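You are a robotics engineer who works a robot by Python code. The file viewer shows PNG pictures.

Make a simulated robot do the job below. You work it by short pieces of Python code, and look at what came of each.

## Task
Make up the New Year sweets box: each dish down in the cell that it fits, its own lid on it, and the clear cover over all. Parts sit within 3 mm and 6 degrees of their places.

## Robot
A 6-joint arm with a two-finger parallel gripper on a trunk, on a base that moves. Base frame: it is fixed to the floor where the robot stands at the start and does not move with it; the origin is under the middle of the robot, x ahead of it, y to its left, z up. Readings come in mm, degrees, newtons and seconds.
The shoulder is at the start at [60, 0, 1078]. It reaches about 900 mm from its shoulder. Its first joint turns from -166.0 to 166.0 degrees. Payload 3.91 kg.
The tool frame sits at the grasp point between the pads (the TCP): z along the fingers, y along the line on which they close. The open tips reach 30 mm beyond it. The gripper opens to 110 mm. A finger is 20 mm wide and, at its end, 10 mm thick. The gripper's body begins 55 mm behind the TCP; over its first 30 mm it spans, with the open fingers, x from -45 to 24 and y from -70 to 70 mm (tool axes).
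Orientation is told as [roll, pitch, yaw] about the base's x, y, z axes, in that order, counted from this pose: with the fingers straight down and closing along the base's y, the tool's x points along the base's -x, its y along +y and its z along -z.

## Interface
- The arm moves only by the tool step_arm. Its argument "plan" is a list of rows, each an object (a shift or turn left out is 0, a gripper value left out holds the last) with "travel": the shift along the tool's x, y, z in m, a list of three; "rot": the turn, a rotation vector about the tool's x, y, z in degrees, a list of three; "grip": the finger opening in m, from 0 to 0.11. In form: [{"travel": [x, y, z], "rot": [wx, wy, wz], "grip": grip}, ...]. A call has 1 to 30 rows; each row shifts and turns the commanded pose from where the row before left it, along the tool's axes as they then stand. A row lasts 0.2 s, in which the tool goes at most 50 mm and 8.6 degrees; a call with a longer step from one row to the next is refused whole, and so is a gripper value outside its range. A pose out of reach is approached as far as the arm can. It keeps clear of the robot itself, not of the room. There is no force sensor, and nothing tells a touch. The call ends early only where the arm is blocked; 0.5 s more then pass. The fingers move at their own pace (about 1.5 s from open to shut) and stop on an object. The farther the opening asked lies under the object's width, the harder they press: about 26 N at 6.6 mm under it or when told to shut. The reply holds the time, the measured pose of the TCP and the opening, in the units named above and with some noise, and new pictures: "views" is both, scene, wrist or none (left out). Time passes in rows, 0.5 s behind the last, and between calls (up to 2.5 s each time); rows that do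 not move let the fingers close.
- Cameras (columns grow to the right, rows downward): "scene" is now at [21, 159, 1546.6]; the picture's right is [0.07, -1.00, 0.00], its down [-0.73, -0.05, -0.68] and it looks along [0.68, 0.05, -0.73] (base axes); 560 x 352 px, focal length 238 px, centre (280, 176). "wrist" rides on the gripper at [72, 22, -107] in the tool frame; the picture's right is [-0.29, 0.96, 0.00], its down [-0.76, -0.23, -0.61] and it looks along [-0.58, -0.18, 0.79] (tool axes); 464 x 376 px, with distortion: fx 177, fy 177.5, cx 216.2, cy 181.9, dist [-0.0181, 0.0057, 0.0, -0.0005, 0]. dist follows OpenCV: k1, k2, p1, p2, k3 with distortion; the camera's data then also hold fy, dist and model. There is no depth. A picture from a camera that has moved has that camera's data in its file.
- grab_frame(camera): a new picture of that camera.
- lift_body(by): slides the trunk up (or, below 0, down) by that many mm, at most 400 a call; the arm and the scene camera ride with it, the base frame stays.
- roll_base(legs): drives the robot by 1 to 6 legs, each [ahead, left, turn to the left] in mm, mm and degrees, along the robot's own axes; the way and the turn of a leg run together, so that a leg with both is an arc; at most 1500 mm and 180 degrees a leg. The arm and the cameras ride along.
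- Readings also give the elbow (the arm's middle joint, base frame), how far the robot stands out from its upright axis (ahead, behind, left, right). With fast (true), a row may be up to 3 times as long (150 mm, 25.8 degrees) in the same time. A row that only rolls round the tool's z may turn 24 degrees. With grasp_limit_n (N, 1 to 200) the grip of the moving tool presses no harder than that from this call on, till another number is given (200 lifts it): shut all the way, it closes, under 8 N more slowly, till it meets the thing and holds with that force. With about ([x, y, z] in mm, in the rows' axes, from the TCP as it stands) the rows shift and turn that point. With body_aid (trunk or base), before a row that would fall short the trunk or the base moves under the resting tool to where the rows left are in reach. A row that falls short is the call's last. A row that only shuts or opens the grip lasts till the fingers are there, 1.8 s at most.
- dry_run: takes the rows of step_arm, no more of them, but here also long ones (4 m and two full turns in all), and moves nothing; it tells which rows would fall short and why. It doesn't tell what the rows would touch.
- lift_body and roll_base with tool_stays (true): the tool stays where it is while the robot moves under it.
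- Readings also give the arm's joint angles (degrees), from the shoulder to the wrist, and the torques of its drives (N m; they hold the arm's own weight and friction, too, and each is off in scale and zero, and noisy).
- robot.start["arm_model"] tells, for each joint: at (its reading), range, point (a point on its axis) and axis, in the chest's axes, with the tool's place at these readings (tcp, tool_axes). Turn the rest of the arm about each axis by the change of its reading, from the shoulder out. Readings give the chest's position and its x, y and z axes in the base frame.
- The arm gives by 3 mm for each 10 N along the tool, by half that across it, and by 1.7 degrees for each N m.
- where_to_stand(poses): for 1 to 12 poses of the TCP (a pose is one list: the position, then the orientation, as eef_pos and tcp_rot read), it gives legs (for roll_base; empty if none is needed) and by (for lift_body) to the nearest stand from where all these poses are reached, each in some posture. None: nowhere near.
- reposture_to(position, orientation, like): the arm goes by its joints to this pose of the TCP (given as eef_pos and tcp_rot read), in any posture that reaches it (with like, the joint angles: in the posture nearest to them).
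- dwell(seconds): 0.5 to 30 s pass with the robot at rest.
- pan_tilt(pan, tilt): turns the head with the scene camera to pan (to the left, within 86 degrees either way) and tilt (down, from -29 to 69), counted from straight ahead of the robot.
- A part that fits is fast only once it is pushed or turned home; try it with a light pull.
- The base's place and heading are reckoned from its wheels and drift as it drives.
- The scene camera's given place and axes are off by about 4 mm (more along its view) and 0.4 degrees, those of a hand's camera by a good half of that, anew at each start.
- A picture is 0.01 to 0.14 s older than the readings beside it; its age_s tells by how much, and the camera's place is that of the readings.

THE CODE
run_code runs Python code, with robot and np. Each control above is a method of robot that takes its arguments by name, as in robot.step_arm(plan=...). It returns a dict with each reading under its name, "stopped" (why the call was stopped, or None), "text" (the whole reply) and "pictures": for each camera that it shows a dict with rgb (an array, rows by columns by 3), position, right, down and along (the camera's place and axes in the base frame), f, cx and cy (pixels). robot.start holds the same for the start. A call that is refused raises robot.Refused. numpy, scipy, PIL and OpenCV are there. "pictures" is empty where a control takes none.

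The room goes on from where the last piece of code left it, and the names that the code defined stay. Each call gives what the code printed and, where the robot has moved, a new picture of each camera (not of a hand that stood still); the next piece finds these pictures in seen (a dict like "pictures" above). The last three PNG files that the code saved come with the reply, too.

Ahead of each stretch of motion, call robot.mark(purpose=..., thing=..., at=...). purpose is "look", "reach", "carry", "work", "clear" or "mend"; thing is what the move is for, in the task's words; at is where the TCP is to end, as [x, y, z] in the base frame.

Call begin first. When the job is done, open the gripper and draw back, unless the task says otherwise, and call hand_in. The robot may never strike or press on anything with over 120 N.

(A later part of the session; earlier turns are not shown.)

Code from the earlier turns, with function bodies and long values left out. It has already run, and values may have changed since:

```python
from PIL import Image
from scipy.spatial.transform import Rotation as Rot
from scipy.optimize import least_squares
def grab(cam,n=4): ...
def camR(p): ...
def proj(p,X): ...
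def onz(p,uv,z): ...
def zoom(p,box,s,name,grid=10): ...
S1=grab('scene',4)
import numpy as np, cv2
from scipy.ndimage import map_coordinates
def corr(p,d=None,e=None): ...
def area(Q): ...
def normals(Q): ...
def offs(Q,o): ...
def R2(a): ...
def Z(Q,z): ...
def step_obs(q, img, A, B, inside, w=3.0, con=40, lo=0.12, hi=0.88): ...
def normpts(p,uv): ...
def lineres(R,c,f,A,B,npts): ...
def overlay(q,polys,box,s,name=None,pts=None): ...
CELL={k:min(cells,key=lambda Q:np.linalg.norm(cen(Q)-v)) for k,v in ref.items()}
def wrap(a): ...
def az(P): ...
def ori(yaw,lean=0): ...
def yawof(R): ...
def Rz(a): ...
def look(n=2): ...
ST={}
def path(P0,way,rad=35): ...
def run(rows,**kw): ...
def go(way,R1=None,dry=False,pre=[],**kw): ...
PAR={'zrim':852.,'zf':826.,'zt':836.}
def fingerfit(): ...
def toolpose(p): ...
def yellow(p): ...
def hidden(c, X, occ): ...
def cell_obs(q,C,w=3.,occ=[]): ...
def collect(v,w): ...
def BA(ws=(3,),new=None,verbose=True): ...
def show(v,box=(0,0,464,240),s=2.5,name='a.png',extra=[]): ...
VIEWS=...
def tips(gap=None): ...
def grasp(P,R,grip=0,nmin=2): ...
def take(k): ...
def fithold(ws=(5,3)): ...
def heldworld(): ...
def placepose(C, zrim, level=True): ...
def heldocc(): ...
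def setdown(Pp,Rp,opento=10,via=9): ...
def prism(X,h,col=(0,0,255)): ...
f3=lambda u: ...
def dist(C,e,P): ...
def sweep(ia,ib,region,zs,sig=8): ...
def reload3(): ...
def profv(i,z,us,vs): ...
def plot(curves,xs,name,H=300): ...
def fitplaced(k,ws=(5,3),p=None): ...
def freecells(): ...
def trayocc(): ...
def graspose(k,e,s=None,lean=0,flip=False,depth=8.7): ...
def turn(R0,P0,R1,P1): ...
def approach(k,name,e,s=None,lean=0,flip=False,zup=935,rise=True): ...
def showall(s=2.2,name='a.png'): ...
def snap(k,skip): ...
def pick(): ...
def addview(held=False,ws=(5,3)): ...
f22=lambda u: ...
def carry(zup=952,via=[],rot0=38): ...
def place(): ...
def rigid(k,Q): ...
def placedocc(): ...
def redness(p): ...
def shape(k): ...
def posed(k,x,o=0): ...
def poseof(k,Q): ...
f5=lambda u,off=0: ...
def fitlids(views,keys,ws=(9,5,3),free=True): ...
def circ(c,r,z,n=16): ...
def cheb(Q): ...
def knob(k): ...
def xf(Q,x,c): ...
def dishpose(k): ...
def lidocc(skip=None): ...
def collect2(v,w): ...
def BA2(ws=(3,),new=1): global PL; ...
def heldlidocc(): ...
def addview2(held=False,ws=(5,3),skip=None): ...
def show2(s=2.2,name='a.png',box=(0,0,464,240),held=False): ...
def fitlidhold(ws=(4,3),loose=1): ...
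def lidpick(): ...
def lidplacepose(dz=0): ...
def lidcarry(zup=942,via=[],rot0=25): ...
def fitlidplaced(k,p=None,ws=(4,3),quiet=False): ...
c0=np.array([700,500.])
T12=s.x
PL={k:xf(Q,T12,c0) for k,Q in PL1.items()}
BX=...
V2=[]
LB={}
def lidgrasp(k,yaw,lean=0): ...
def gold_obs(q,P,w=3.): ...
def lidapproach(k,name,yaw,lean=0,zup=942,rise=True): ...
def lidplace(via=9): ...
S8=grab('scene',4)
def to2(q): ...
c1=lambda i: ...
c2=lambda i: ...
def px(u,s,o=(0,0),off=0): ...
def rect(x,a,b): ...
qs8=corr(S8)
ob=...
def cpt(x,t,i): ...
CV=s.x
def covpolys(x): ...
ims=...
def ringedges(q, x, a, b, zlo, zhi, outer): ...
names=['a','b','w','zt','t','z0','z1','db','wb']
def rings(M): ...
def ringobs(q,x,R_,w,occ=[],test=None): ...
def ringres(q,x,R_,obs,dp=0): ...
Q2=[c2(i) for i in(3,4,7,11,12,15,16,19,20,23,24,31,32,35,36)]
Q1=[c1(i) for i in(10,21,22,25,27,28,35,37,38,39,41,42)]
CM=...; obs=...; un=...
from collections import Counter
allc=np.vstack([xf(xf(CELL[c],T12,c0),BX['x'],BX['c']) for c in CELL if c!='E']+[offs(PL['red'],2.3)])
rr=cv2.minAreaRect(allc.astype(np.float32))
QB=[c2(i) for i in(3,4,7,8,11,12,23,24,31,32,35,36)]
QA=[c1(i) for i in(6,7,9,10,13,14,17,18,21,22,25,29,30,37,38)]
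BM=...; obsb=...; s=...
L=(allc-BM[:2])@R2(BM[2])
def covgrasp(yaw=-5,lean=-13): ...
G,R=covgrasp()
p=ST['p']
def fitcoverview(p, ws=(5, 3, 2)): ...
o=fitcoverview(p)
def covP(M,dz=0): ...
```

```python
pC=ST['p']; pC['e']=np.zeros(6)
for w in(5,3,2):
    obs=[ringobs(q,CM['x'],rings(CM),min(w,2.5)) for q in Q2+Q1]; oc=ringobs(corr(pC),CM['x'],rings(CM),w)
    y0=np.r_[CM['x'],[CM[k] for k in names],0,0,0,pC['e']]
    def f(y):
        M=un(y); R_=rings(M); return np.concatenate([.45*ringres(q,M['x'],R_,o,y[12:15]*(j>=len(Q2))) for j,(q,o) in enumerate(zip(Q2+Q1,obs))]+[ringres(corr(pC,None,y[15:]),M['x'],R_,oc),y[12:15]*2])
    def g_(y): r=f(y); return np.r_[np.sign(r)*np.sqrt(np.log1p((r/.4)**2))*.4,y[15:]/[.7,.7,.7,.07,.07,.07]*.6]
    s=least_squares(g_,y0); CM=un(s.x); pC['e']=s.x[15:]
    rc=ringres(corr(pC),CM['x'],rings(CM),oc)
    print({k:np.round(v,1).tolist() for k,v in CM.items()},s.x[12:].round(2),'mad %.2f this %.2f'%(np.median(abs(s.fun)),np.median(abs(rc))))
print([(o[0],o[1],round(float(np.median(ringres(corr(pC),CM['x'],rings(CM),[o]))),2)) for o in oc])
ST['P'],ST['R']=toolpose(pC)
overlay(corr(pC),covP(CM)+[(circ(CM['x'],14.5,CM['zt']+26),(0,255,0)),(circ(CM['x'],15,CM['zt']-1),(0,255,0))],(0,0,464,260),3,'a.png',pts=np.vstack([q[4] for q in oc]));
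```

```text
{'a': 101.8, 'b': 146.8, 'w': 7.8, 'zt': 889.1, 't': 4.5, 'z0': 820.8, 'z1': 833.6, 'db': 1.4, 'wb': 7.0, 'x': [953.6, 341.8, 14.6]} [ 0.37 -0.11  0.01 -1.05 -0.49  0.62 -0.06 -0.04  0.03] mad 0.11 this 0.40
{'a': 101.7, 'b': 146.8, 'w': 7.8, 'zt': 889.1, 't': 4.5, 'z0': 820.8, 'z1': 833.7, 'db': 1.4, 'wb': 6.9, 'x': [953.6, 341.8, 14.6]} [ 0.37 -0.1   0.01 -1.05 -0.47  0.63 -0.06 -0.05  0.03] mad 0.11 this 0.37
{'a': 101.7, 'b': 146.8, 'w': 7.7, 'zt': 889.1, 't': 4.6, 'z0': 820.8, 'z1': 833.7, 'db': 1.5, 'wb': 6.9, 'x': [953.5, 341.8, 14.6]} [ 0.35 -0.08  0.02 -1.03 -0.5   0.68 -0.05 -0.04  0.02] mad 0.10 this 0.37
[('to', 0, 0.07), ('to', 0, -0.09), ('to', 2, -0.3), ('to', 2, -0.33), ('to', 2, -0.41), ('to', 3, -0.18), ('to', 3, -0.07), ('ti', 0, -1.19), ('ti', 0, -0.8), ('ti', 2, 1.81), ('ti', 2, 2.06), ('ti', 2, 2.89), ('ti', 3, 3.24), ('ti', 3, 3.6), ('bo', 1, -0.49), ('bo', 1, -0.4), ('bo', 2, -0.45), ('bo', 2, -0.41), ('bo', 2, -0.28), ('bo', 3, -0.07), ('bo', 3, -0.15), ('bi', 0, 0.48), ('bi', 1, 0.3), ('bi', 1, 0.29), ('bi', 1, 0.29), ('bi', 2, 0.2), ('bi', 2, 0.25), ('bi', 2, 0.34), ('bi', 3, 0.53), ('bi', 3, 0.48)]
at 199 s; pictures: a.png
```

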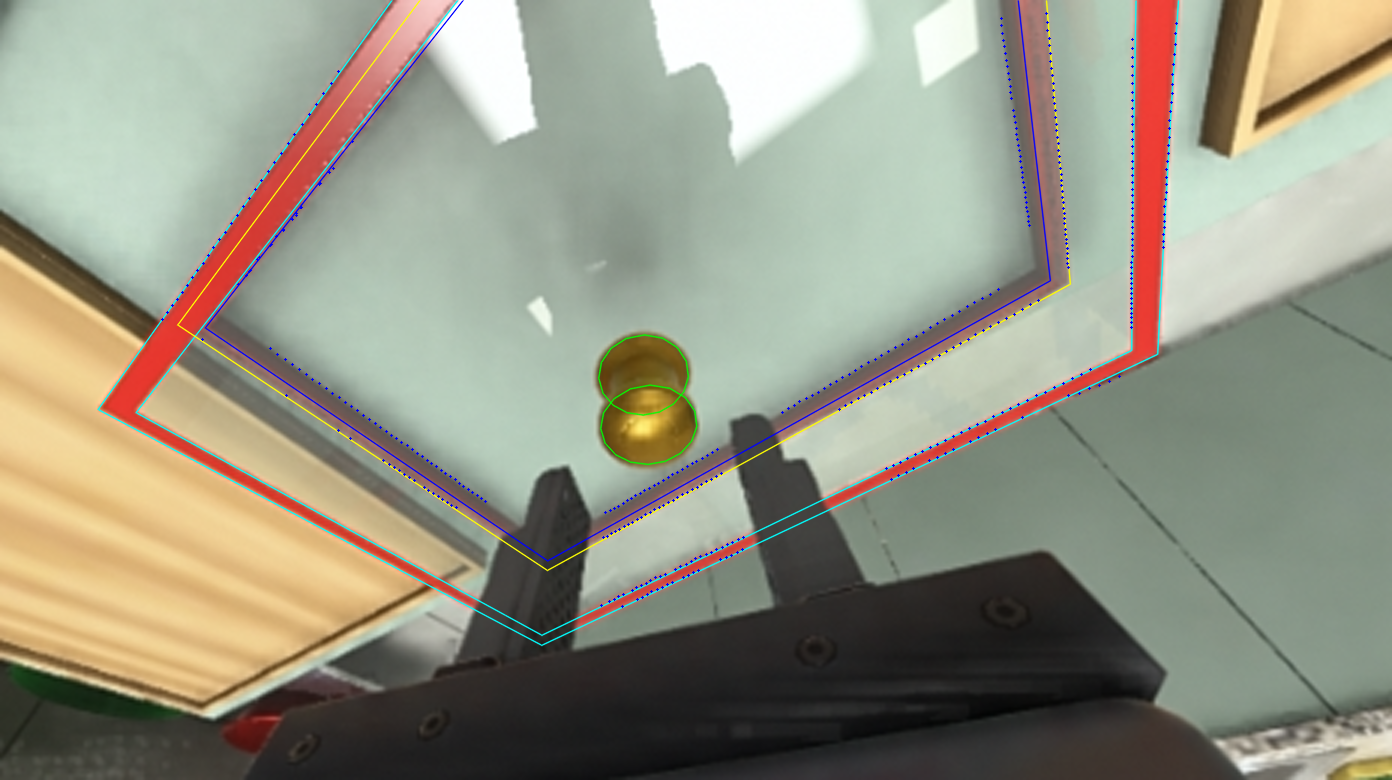

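```python
def rings(M): return {'to':(M['a'],M['b'],M['zt']-M['t'],M['zt'],True),'ti':(M['a']-M['w'],M['b']-M['w'],M['zt']-1.2,M['zt'],False),'bo':(M['a']+M['db'],M['b']+M['db'],M['z0'],M['z1'],True),'bi':(M['a']+M['db']-M['wb'],M['b']+M['db']-M['wb'],M['z0'],M['z1'],False)}
for w in(3,2):
    obs=[ringobs(q,CM['x'],rings(CM),min(w,2.5)) for q in Q2+Q1]; oc=ringobs(corr(pC),CM['x'],rings(CM),w)
    s=least_squares(g_,np.r_[CM['x'],[CM[k] for k in names],0,0,0,pC['e']]); CM=un(s.x); pC['e']=s.x[15:]
    rc=ringres(corr(pC),CM['x'],rings(CM),oc)
print({k:np.round(v,1).tolist() for k,v in CM.items()},s.x[12:].round(2),'mad %.2f this %.2f'%(np.median(abs(s.fun)),np.median(abs(rc))))
print([(o[0],o[1],round(float(np.median(ringres(corr(pC),CM['x'],rings(CM),[o]))),2)) for o in oc])
ST['P'],ST['R']=toolpose(pC); G,R=covgrasp(); print((G-ST['P']).round(1))
r=grasp(G,R)
pG=ST['p']; o=fitcoverview(pG,(4,2.5))
overlay(corr(pG),covP(CM)+[(circ(CM['x'],14.5,CM['zt']+26),(0,255,0))],(0,0,464,260),2.6,'a.png',pts=np.vstack([q[4] for q in o]));
```

```text
{'a': 101.1, 'b': 146.3, 'w': 7.1, 'zt': 889.4, 't': 5.3, 'z0': 821.0, 'z1': 833.7, 'db': 1.8, 'wb': 6.9, 'x': [953.2, 341.8, 14.6]} [ 0.31  0.05  0.08 -0.92 -0.71  1.1  -0.02 -0.02 -0.05] mad 0.11 this 0.28
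[('to', 0, 0.16), ('to', 0, -0.11), ('to', 2, -0.24), ('to', 2, -0.33), ('to', 2, -0.47), ('to', 3, -0.23), ('to', 3, -0.22), ('ti', 0, -2.07), ('ti', 0, -1.89), ('ti', 2, -0.02), ('ti', 2, 0.14), ('ti', 2, 0.33), ('ti', 3, 0.25), ('ti', 3, 0.15), ('bo', 1, -0.66), ('bo', 1, -0.56), ('bo', 2, -0.32), ('bo', 2, -0.35), ('bo', 2, -0.31), ('bo', 3, -0.25), ('bo', 3, -0.41), ('bi', 0, 0.21), ('bi', 1, 0.2), ('bi', 1, 0.14), ('bi', 1, 0.14), ('bi', 2, 0.27), ('bi', 2, 0.3), ('bi', 2, 0.3), ('bi', 3, 0.34), ('bi', 3, 0.22)]
[  0.2  -0.1 -33.2]
t 201.7 tcp [950.7 341.8 928.8] err [ 0.6 -0.2  0.7] gap 29.0 [-0.08, -29.16, -0.3, -8.18, -0.05, -0.32, -0.12]
e [ 0.15 -2.11 -0.11 -0.14  0.05 -0.  ] mad 0.31 {('to', 0): 33, ('to', 2): 20, ('to', 3): 11, ('ti', 2): 33, ('ti', 3): 37, ('bo', 1): 19, ('bo', 2): 52, ('bo', 3): 43, ('bi', 0): 4, ('bi', 1): 42, ('bi', 2): 33, ('bi', 3): 14}
at 202 s; pictures: scene, wrist, a.png
```

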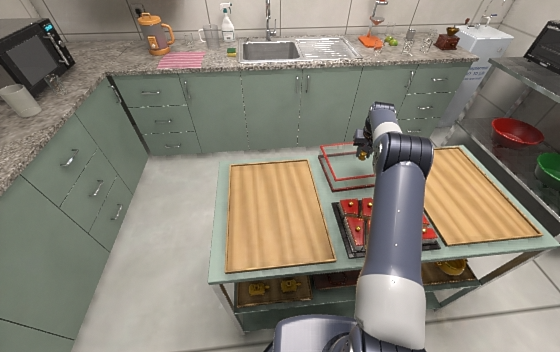

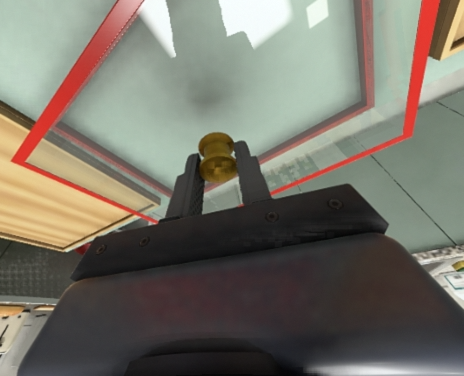

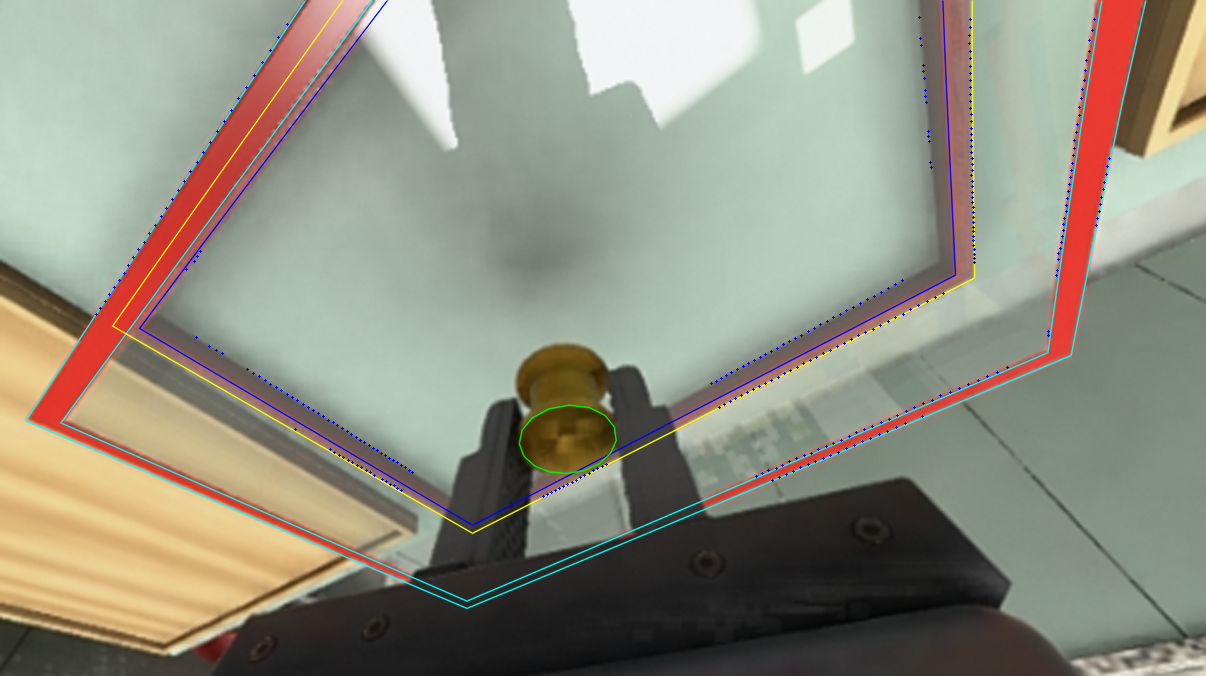

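```python
import inspect
_ro=ringobs
def ringobs(q,x,R_,w,occ=[]):
    res=[]; G=q['rgb'][...,1]
    for nm,(a,b,zlo,zhi,outer) in R_.items():
        Q=rect(x,a,b); n=normals(Q)
        for i,top in ringedges(q,x,a,b,zlo,zhi,outer):
            z=zhi if top else zlo; A,B=Z(Q[[i,(i+1)%4]],z); ins=np.r_[(A+B)[:2]/2+n[i]*2000*(1 if outer else -1),z]
            for part in((.04,.35),(.35,.65),(.65,.96)):
                o=step_obs(q,G,A,B,ins,w,40,*part)
                if len(o):
                    X=onz(q,o,z); d=proj(q,X+np.r_[n[i],0]*(1 if outer else -1))-o; d/=np.linalg.norm(d,axis=1)[:,None]
                    sm=lambda t:np.array([map_coordinates(q['rgb'][...,c],[(o+t*d)[:,1],(o+t*d)[:,0]],order=1,mode='nearest') for c in range(3)]).T
                    col,ins_=sm(2.5),sm(-1.5)
                    m=(col[:,0]<1.35*col[:,1])&(col[:,1]>90)&((ins_[:,0]>ins_[:,1]+6)|(nm=='o'))
                    if m.sum()>1: res.append((nm,i,top,normpts(q,o[m]),o[m]))
    return res
qG=corr(pG); COV=dict(d=np.zeros(6),q=qG)
def T4(R,p): T=np.eye(4); T[:3,:3]=R; T[:3,3]=p; return T
def covcam(p,d):
    # camera in the cover's first frame, after the cover has moved by d about the knob's cap
    q=dict(qG); q['rgb']=p['rgb']; q['mask']=p['mask']; c=np.r_[CM['x'][:2],CM['zt']+26]; Rd=Rot.from_rotvec(np.radians(d[3:])).as_matrix()
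    q['position']=Rd.T@(qG['position']-c-d[:3])+c; q['right'],q['down'],q['along']=(Rd.T@camR(qG)).T; return q
def fitcovhold(ws=(5,3,2),sg=[1.5,1.5,1.5,1.5,1.5,2]):
    p=ST['p']; d=COV['d']
    for w in ws:
        o=[x for x in ringobs(covcam(p,d),CM['x'],rings(CM),w) if (x[0],x[1])!=('ti',0)]
        def f(d): r=ringres(covcam(p,d),CM['x'],rings(CM),o); return np.r_[np.sign(r)*np.sqrt(np.log1p((r/.5)**2))*.5,d/sg*.6]
        s=least_squares(f,d); d=s.x
    COV['d']=d; qc=covcam(p,d); q=corr(p)
    COV['T']=T4(camR(q),q['position'])@np.linalg.inv(T4(camR(qc),qc['position']))   # first frame -> now
    print('cover in hand',d.round(2),'mad %.2f'%np.median(abs(s.fun)),dict(Counter((q[0],q[1]) for q in o for _ in q[3]))); COV['o']=o
def covtarget(zbot):
    Tg=T4(Rz(BM[2]-CM['x'][2]),np.zeros(3)); c=np.r_[CM['x'][:2],CM['z0']]; Tg[:3,3]=np.r_[BC,zbot]-Tg[:3,:3]@c
    Tt=Tg@np.linalg.inv(COV['T'])@T4(ST['R'],ST['P']); return Tt[:3,3],Tt[:3,:3]
def covnow():
    T=COV['T']; c=T[:3,:3]@np.r_[CM['x'][:2],CM['z0']]+T[:3,3]; rv=np.degrees(Rot.from_matrix(T[:3,:3]@Rz(CM['x'][2]-BM[2])).as_rotvec())
    print('cover foot vs box: shift',((c[:2]-BC)@R2(BM[2])).round(2),'z %.1f'%c[2],'tilt/turn',rv.round(2))
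def showcov(s=2.8,name='a.png'):
    T=COV['T']; P=[(X@T[:3,:3].T+T[:3,3],col) for X,col in covP(CM)]+[(Z(rect(BM,BM[3],BM[4]),BM[6]),(255,0,255))]+[(Z(posed(k,LB[k],PAR['og']),PAR['zlb']),(0,255,0)) for k in LB]
    pts=[q[4] for q in COV['o']]+[o[2] for o in V2[-1]['obs'].values() if V2[-1]['p'] is ST['p']]
    overlay(corr(ST['p']),P,(0,0,464,250),s,name,pts=np.vstack(pts))
BC=np.array([684.25,294.85]); fitcovhold((2,)); covnow()
Pp,Rp=covtarget(831.5); print(Pp,yawof(Rp))
robot.mark(purpose='carry',thing='clear cover',at=Pp.round(1).tolist())
zup=ST['P'][2]+88
go([np.r_[ST['P'][:2],zup],np.r_[Pp[:2],zup],Pp+[0,0,52]],Rp,vmax=36,rot0=50,rot1=25,rad=[20,12])
print(ST['r']['joint torques'])
addview2(ws=(5,3)); fitcovhold(); covnow(); showcov()
```

```text
cover in hand [-0.17  0.28 -0.33 -0.06 -0.13  0.01] mad 0.24 {('to', 0): 47, ('to', 1): 51, ('to', 2): 32, ('to', 3): 33, ('ti', 1): 51, ('ti', 2): 33, ('ti', 3): 49, ('bo', 1): 22, ('bo', 2): 52, ('bo', 3): 43, ('bi', 0): 7, ('bi', 1): 38, ('bi', 2): 30}
cover foot vs box: shift [273.04  -7.09] z 820.7 tilt/turn [-0.06 -0.12  3.18]
[680.89243457 295.54778148 938.37304755] -8.254476602043253
rows 12 t 204.5 tcp [680.6 296.4 993.3] err [-0.3  0.9  2.9] [0.01 0.18 0.01] gap 29.0 j [22.3, 29.8, 0.0, 95.4, 4.3, 42.3, -16.1]
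[-0.09, -16.93, -0.35, -7.71, -0.11, -0.21, -0.01]
view 37 e [ 0.1 -0.4 -0.5] box [0.79 0.8  0.05] z [865.5 838.5 870.6] mad 0.07 {'b:red': 15, 'b:pink': 28, 'b:date': 48, 'b:nut': 54, 'b:green': 26, 'b:orange': 11, 'b:fl': 63, 'b:lgreen': 37, 'b:fr': 36}
cover in hand [-0.1  -0.19 -0.23  0.29  0.47 -0.06] mad 0.26 {('to', 0): 49, ('to', 1): 54, ('to', 2): 33, ('to', 3): 46, ('ti', 1): 53, ('ti', 2): 33, ('ti', 3): 49, ('bo', 1): 53, ('bo', 2): 51, ('bi', 0): 10, ('bi', 1): 49, ('bi', 2): 44, ('bi', 3): 44}
cover foot vs box: shift [-1.79  1.84] z 886.5 tilt/turn [ 0.38  0.77 -0.  ]
at 205 s; pictures: scene, wrist, a.png
```

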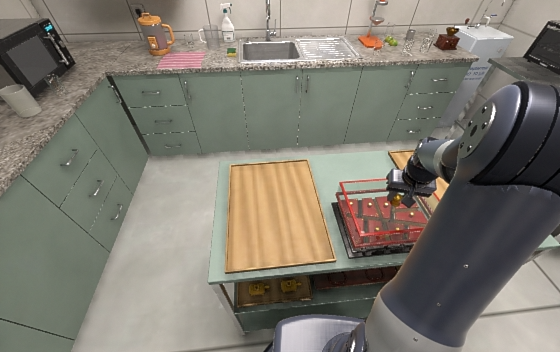

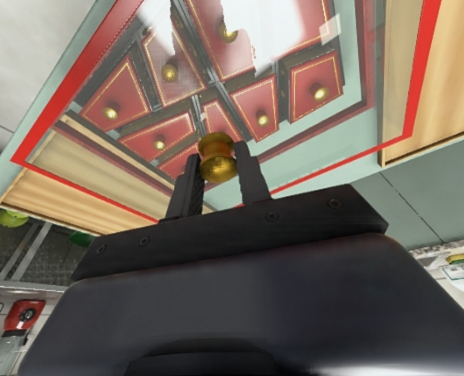

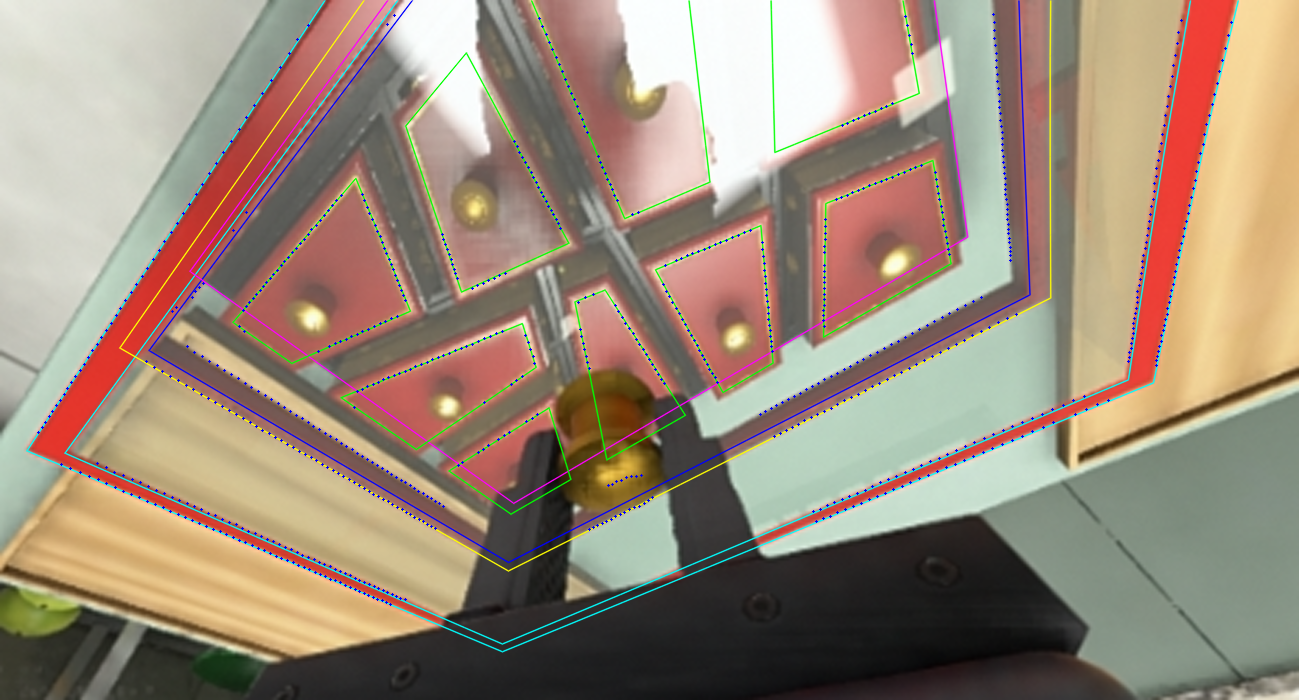

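```python
Pp,Rp=covtarget(847.5)
go([Pp+[0,0,25],Pp],Rp,vmax=16,rot1=22,rad=8); print(ST['r']['joint torques'])
addview2(ws=(4,3)); fitcovhold((3,2)); covnow(); showcov()
print([(o[0],o[1],round(float(np.median(ringres(covcam(ST['p'],COV['d']),CM['x'],rings(CM),[o]))),2)) for o in COV['o']])
```

```text
rows 5 t 205.8 tcp [681.2 295.5 953.1] err [ 0.4 -0.6 -1.2] [ 0.09 -0.19  0.1 ] gap 29.0 j [22.4, 34.1, 0.0, 97.7, 5.1, 34.7, -17.2]
[0.45, -18.22, -0.59, -6.6, 0.08, -0.33, -0.09]
view 38 e [-0.2 -0.3 -0.5] box [0.81 0.8  0.05] z [865.5 838.5 870.6] mad 0.09 {'b:red': 34, 'b:pink': 24, 'b:date': 64, 'b:nut': 54, 'b:green': 8, 'b:fl': 66, 'b:lgreen': 38, 'b:fr': 48}
cover in hand [-0.19  0.17 -0.31  0.1   0.43 -0.12] mad 0.23 {('to', 0): 48, ('to', 1): 53, ('to', 2): 33, ('to', 3): 46, ('ti', 1): 53, ('ti', 2): 33, ('ti', 3): 45, ('bo', 1): 54, ('bo', 2): 51, ('bo', 3): 43, ('bi', 0): 3, ('bi', 1): 2, ('bi', 2): 16, ('bi', 3): 11}
cover foot vs box: shift [-0.06 -0.42] z 846.4 tilt/turn [-0.13 -0.19  0.01]
[('to', 0, 0.09), ('to', 0, -0.11), ('to', 1, -0.41), ('to', 1, -0.34), ('to', 2, -0.13), ('to', 2, -0.1), ('to', 3, -0.07), ('to', 3, -0.03), ('ti', 1, 0.04), ('ti', 1, 0.01), ('ti', 1, -0.06), ('ti', 2, 0.54), ('ti', 2, 0.6), ('ti', 3, 0.71), ('ti', 3, 0.17), ('bo', 1, 0.87), ('bo', 1, 0.61), ('bo', 1, 0.35), ('bo', 2, -0.16), ('bo', 2, -0.17), ('bo', 2, -0.08), ('bo', 3, -0.39), ('bo', 3, -0.51), ('bi', 0, 2.73), ('bi', 1, -3.05), ('bi', 2, -2.06), ('bi', 2, -1.86), ('bi', 2, 2.46), ('bi', 3, 0.51)]
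at 206 s; pictures: scene, wrist, a.png
```

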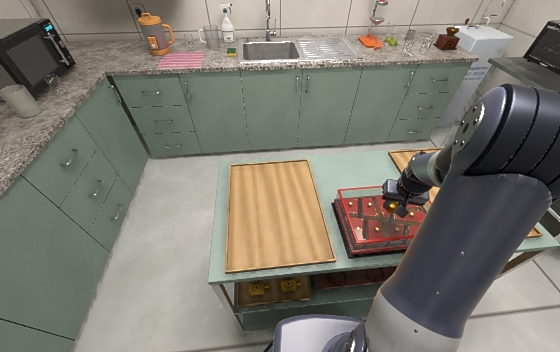

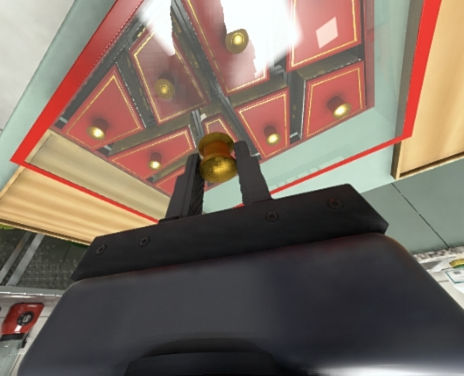

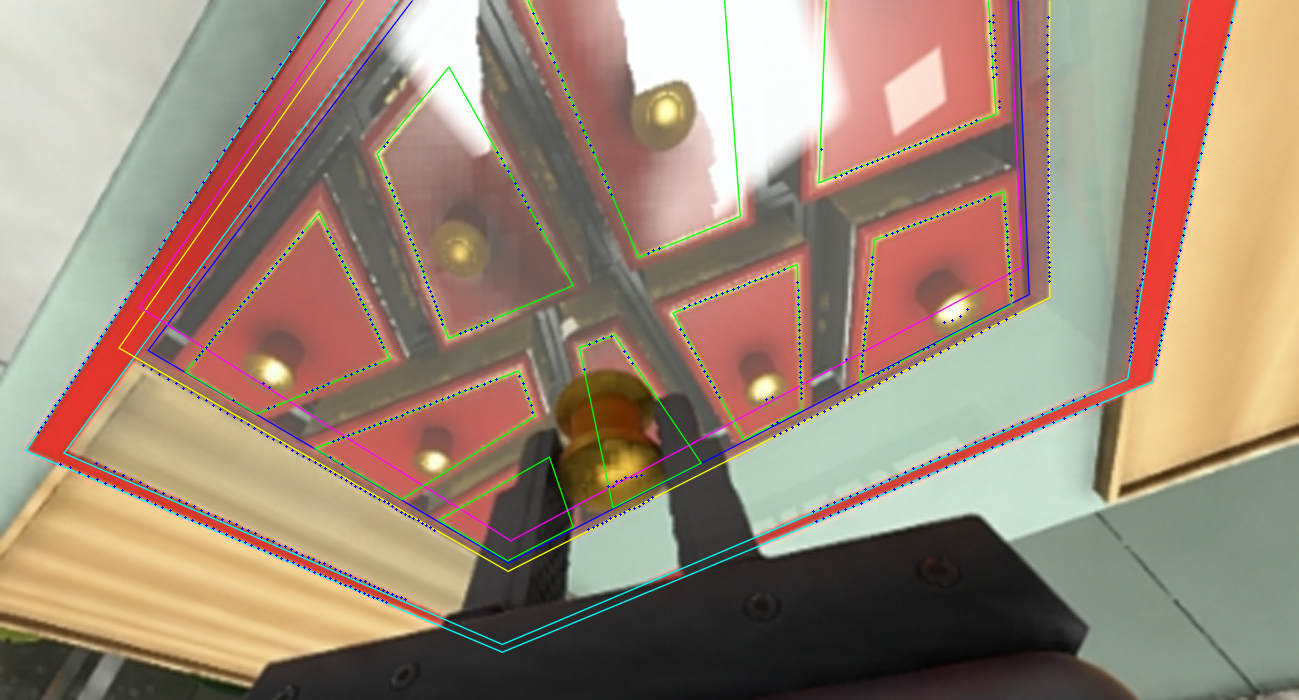

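```python
Pp,Rp=covtarget(831.0)
go([np.r_[Pp[:2],ST['P'][2]-3],Pp],Rp,vmax=6,rot1=12,rad=2); print(ST['r']['joint torques'])
addview2(ws=(4,3)); fitcovhold((3,2)); covnow()
S9=grab('scene',4); q=corr(S9)
Image.fromarray(np.hstack([overlay(q,[],(320,175,440,270),7),overlay(q,[(Z(rect(BM,BM[3],BM[4]),BM[6]),(255,0,255)),(Z(rect(BM,102.9,148.1),831.5),(255,255,0)),(Z(rect(BM,101.1,146.3),831.5+68.4),(0,255,255))],(320,175,440,270),7)])).save('a.png')
```

```text
rows 5 t 207.0 tcp [679.9 294.5 940.5] err [-0.9 -1.2  2.7] [-0.12 -0.18 -0.09] gap 29.0 j [22.4, 35.8, 0.0, 98.0, 5.4, 32.7, -17.6]
[0.1, -14.82, -0.37, -5.14, -0.22, -0.1, 0.11]
view 39 e [1.  0.1 0.8] box [0.76 0.77 0.05] z [865.5 838.5 870.6] mad 0.07 {'b:red': 41, 'b:pink': 32, 'b:date': 56, 'b:nut': 50, 'b:fl': 67, 'b:lgreen': 34, 'b:fr': 45}
cover in hand [-0.18 -0.38 -0.44  0.41  0.72 -0.16] mad 0.16 {('to', 0): 48, ('to', 1): 54, ('to', 2): 34, ('to', 3): 46, ('ti', 1): 53, ('ti', 2): 33, ('ti', 3): 49, ('bo', 2): 15, ('bo', 3): 43, ('bi', 0): 2, ('bi', 1): 6, ('bi', 2): 12}
cover foot vs box: shift [ 0.04 -0.76] z 833.3 tilt/turn [ 0.17  0.07 -0.05]
at 207 s; pictures: scene, wrist, a.png
```

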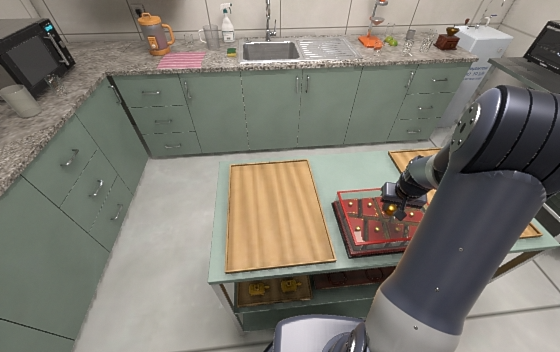

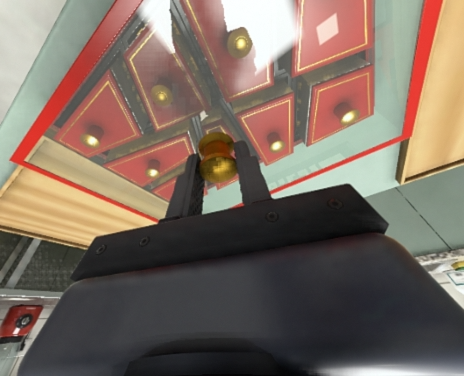

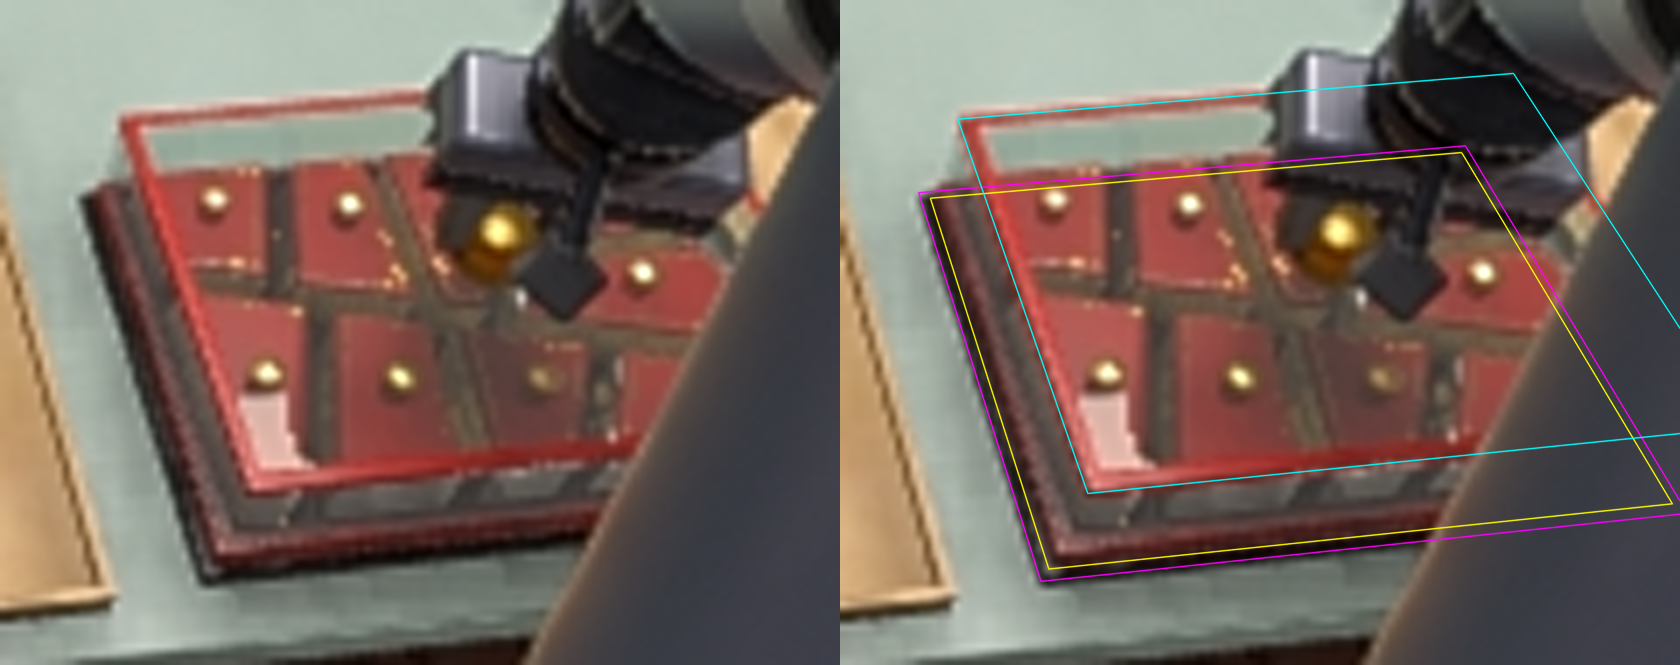

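```python
P0=ST['P'].copy(); end=P0+[-45,0,125]
robot.mark(purpose='clear',thing='clear cover',at=end.round(1).tolist())
go([P0+[0,0,60],end],ori(-8,-6),pre=[{'grip':0.05}],grip=70,g0=30,rot0=40,rad=20)
print(ST['r']['joint torques'])
addview2(ws=(4,3))
# cover pose as it lies now
q=corr(ST['p']); M=dict(CM); y=np.r_[BC,BM[2],12.]
def RM(y): return {k:(a,b,zl+y[3],zh+y[3],o) for k,(a,b,zl,zh,o) in rings(CM).items() if k in('to','ti')}
for w in(4,2.5):
    o=[x for x in ringobs(q,y[:3],RM(y),w) if (x[0],x[1])!=('ti',0)]
    s=least_squares(lambda y:ringres(q,y[:3],RM(y),o),y,loss='cauchy',f_scale=.5); y=s.x
print('cover shift',((y[:2]-BC)@R2(BM[2])).round(2),'turn %.2f'%(y[2]-BM[2]),'raised %.1f'%y[3],'mad %.2f'%np.median(abs(s.fun)),dict(Counter((q_[0],q_[1]) for q_ in o for _ in q_[3])))
for k in LB:
    dp=dishpose(k); cp=poseof(k,xf(xf(shape(k),T12,c0),BX['x'],BX['c'])) if k!='red' else dp
    print(k,'lid-dish',(LB[k][:2]-dp[:2]).round(1),round(wrap(LB[k][2]-dp[2]),1),'dish-cell',(dp[:2]-cp[:2]).round(1),round(wrap(dp[2]-cp[2]),1),{kk[1]:len(v[0]) for kk,v in V2[-1]['obs'].items()}.get(k))
overlay(q,[(Z(rect(y,CM['a'],CM['b']),CM['zt']+y[3]),(0,255,255))]+[(Z(posed(k,dishpose(k),PAR['og']),PAR['zlb']),(0,255,0)) for k in LB],(40,0,440,230),3.4,'a.png');
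S10=grab('scene',4); zoom(S10,(310,170,450,275),8,'b.png',0);
```

```text
rows 6 t 210.0 tcp [ 635.3  293.8 1062.6] err [-0.7 -1.5 -2.7] [ 0.33  0.31 -0.15] gap 69.8 j [24.2, 21.1, 0.0, 93.0, 2.0, 60.4, -15.9]
[0.03, -12.63, -0.44, -6.91, -0.03, -0.03, -0.11]
view 40 e [1.2 0.9 0.2] box [0.71 0.74 0.05] z [865.5 838.5 870.6] mad 0.10 {'b:red': 4, 'b:pink': 11, 'b:date': 32, 'b:nut': 19, 'b:green': 7, 'b:fl': 24, 'b:lgreen': 4, 'b:fr': 9}
cover shift [ 0.05 -0.53] turn -0.09 raised 12.4 mad 0.11 {('to', 0): 7, ('to', 1): 27, ('to', 2): 49, ('to', 3): 66, ('ti', 1): 25, ('ti', 2): 45, ('ti', 3): 51}
red lid-dish [-0.7 -0.5] -0.3 dish-cell [0. 0.] 0.0 4
pink lid-dish [-0.8  0.4] -0.1 dish-cell [ 0.9 -0.6] 0.1 11
date lid-dish [0.4 1.2] 0.1 dish-cell [ 0.2 -0.3] -0.0 32
nut lid-dish [-0.1  0.5] 0.4 dish-cell [-0.6 -0.9] 0.1 19
green lid-dish [-0.   0.4] -0.3 dish-cell [-0.1  0.5] -0.1 7
orange lid-dish [-0.3  0.7] -0.1 dish-cell [-0.4 -0.6] 0.1 None
fl lid-dish [ 0.2 -0.7] -0.2 dish-cell [-0.7  0. ] 0.1 24
lgreen lid-dish [-0.4 -1.2] 0.2 dish-cell [0.6 0.6] -0.1 4
fr lid-dish [0.5 0.1] -0.2 dish-cell [ 0.3 -0.7] 0.8 9
at 210 s; pictures: scene, wrist, a.png, b.png
```

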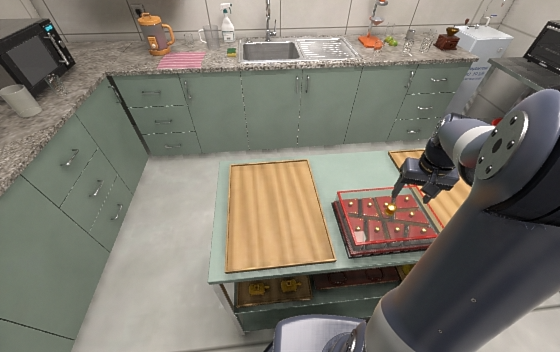

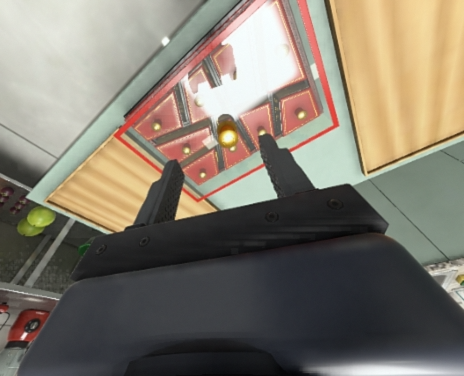

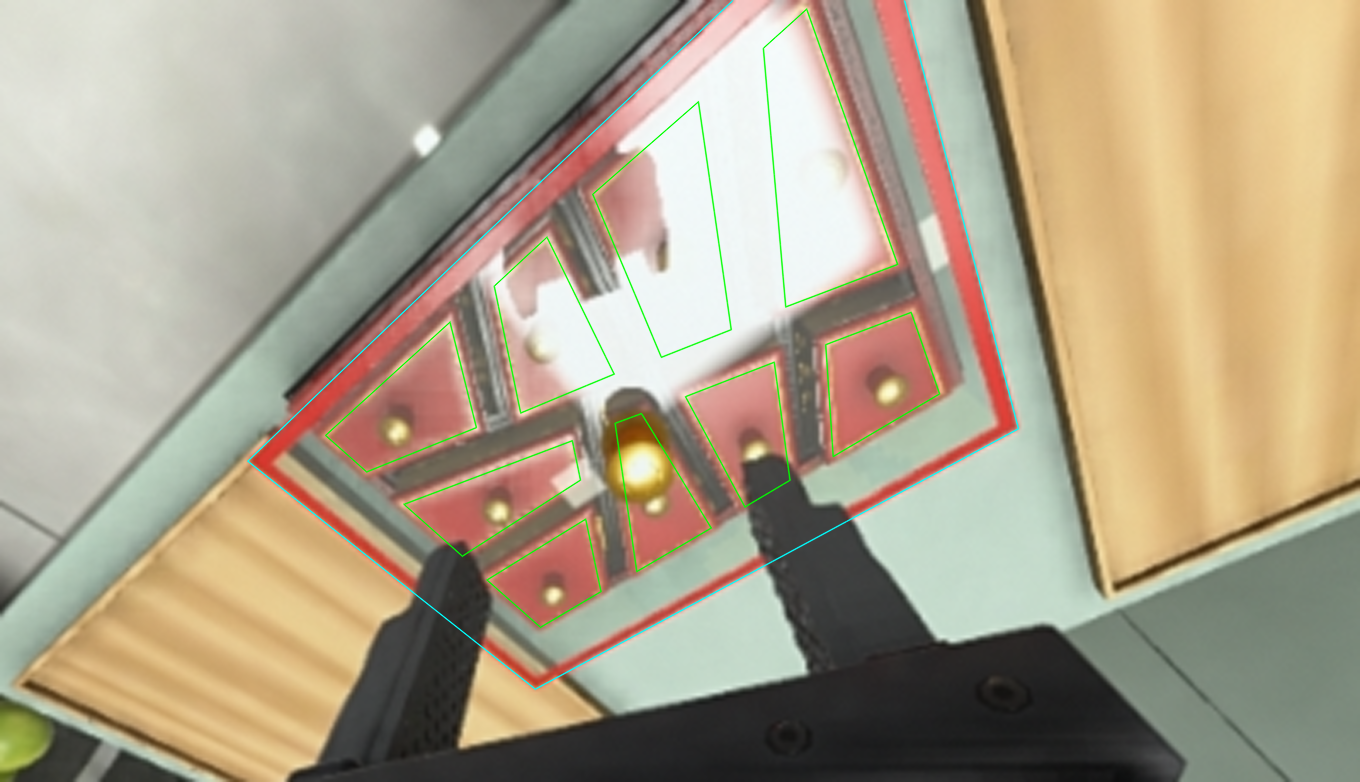

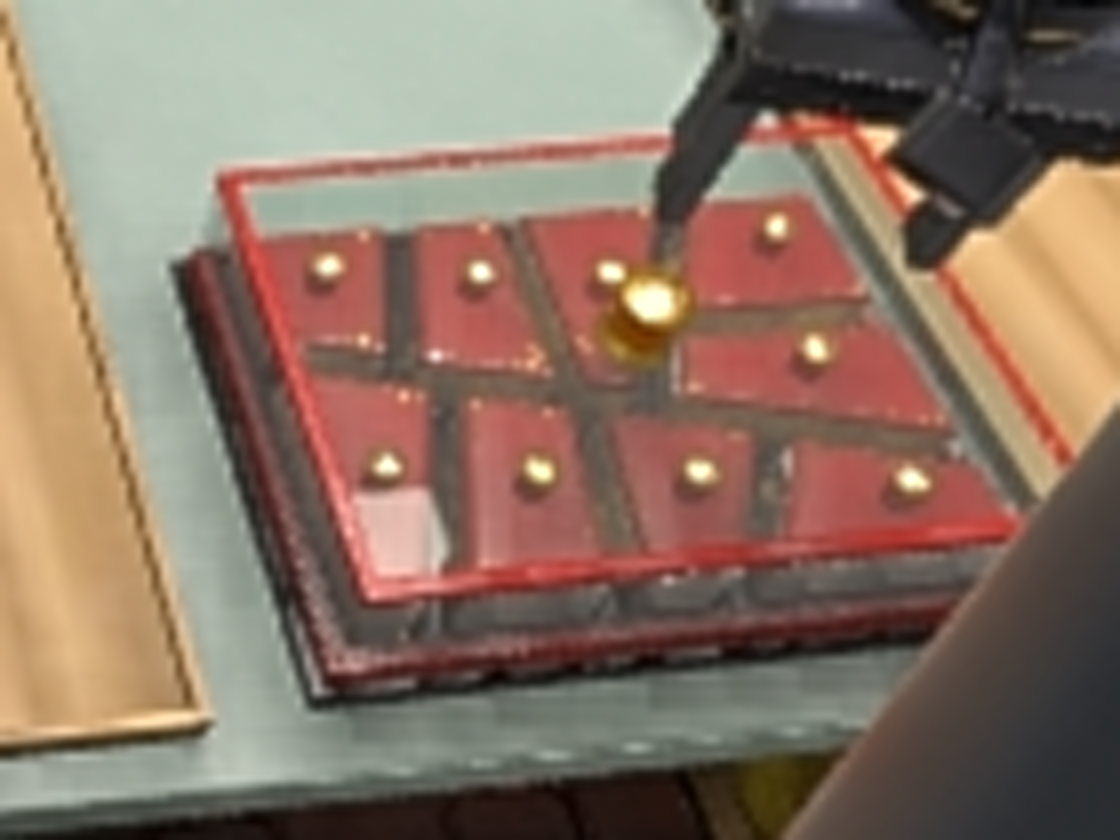

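Request:
hand_in()

```text
Handed in.
```

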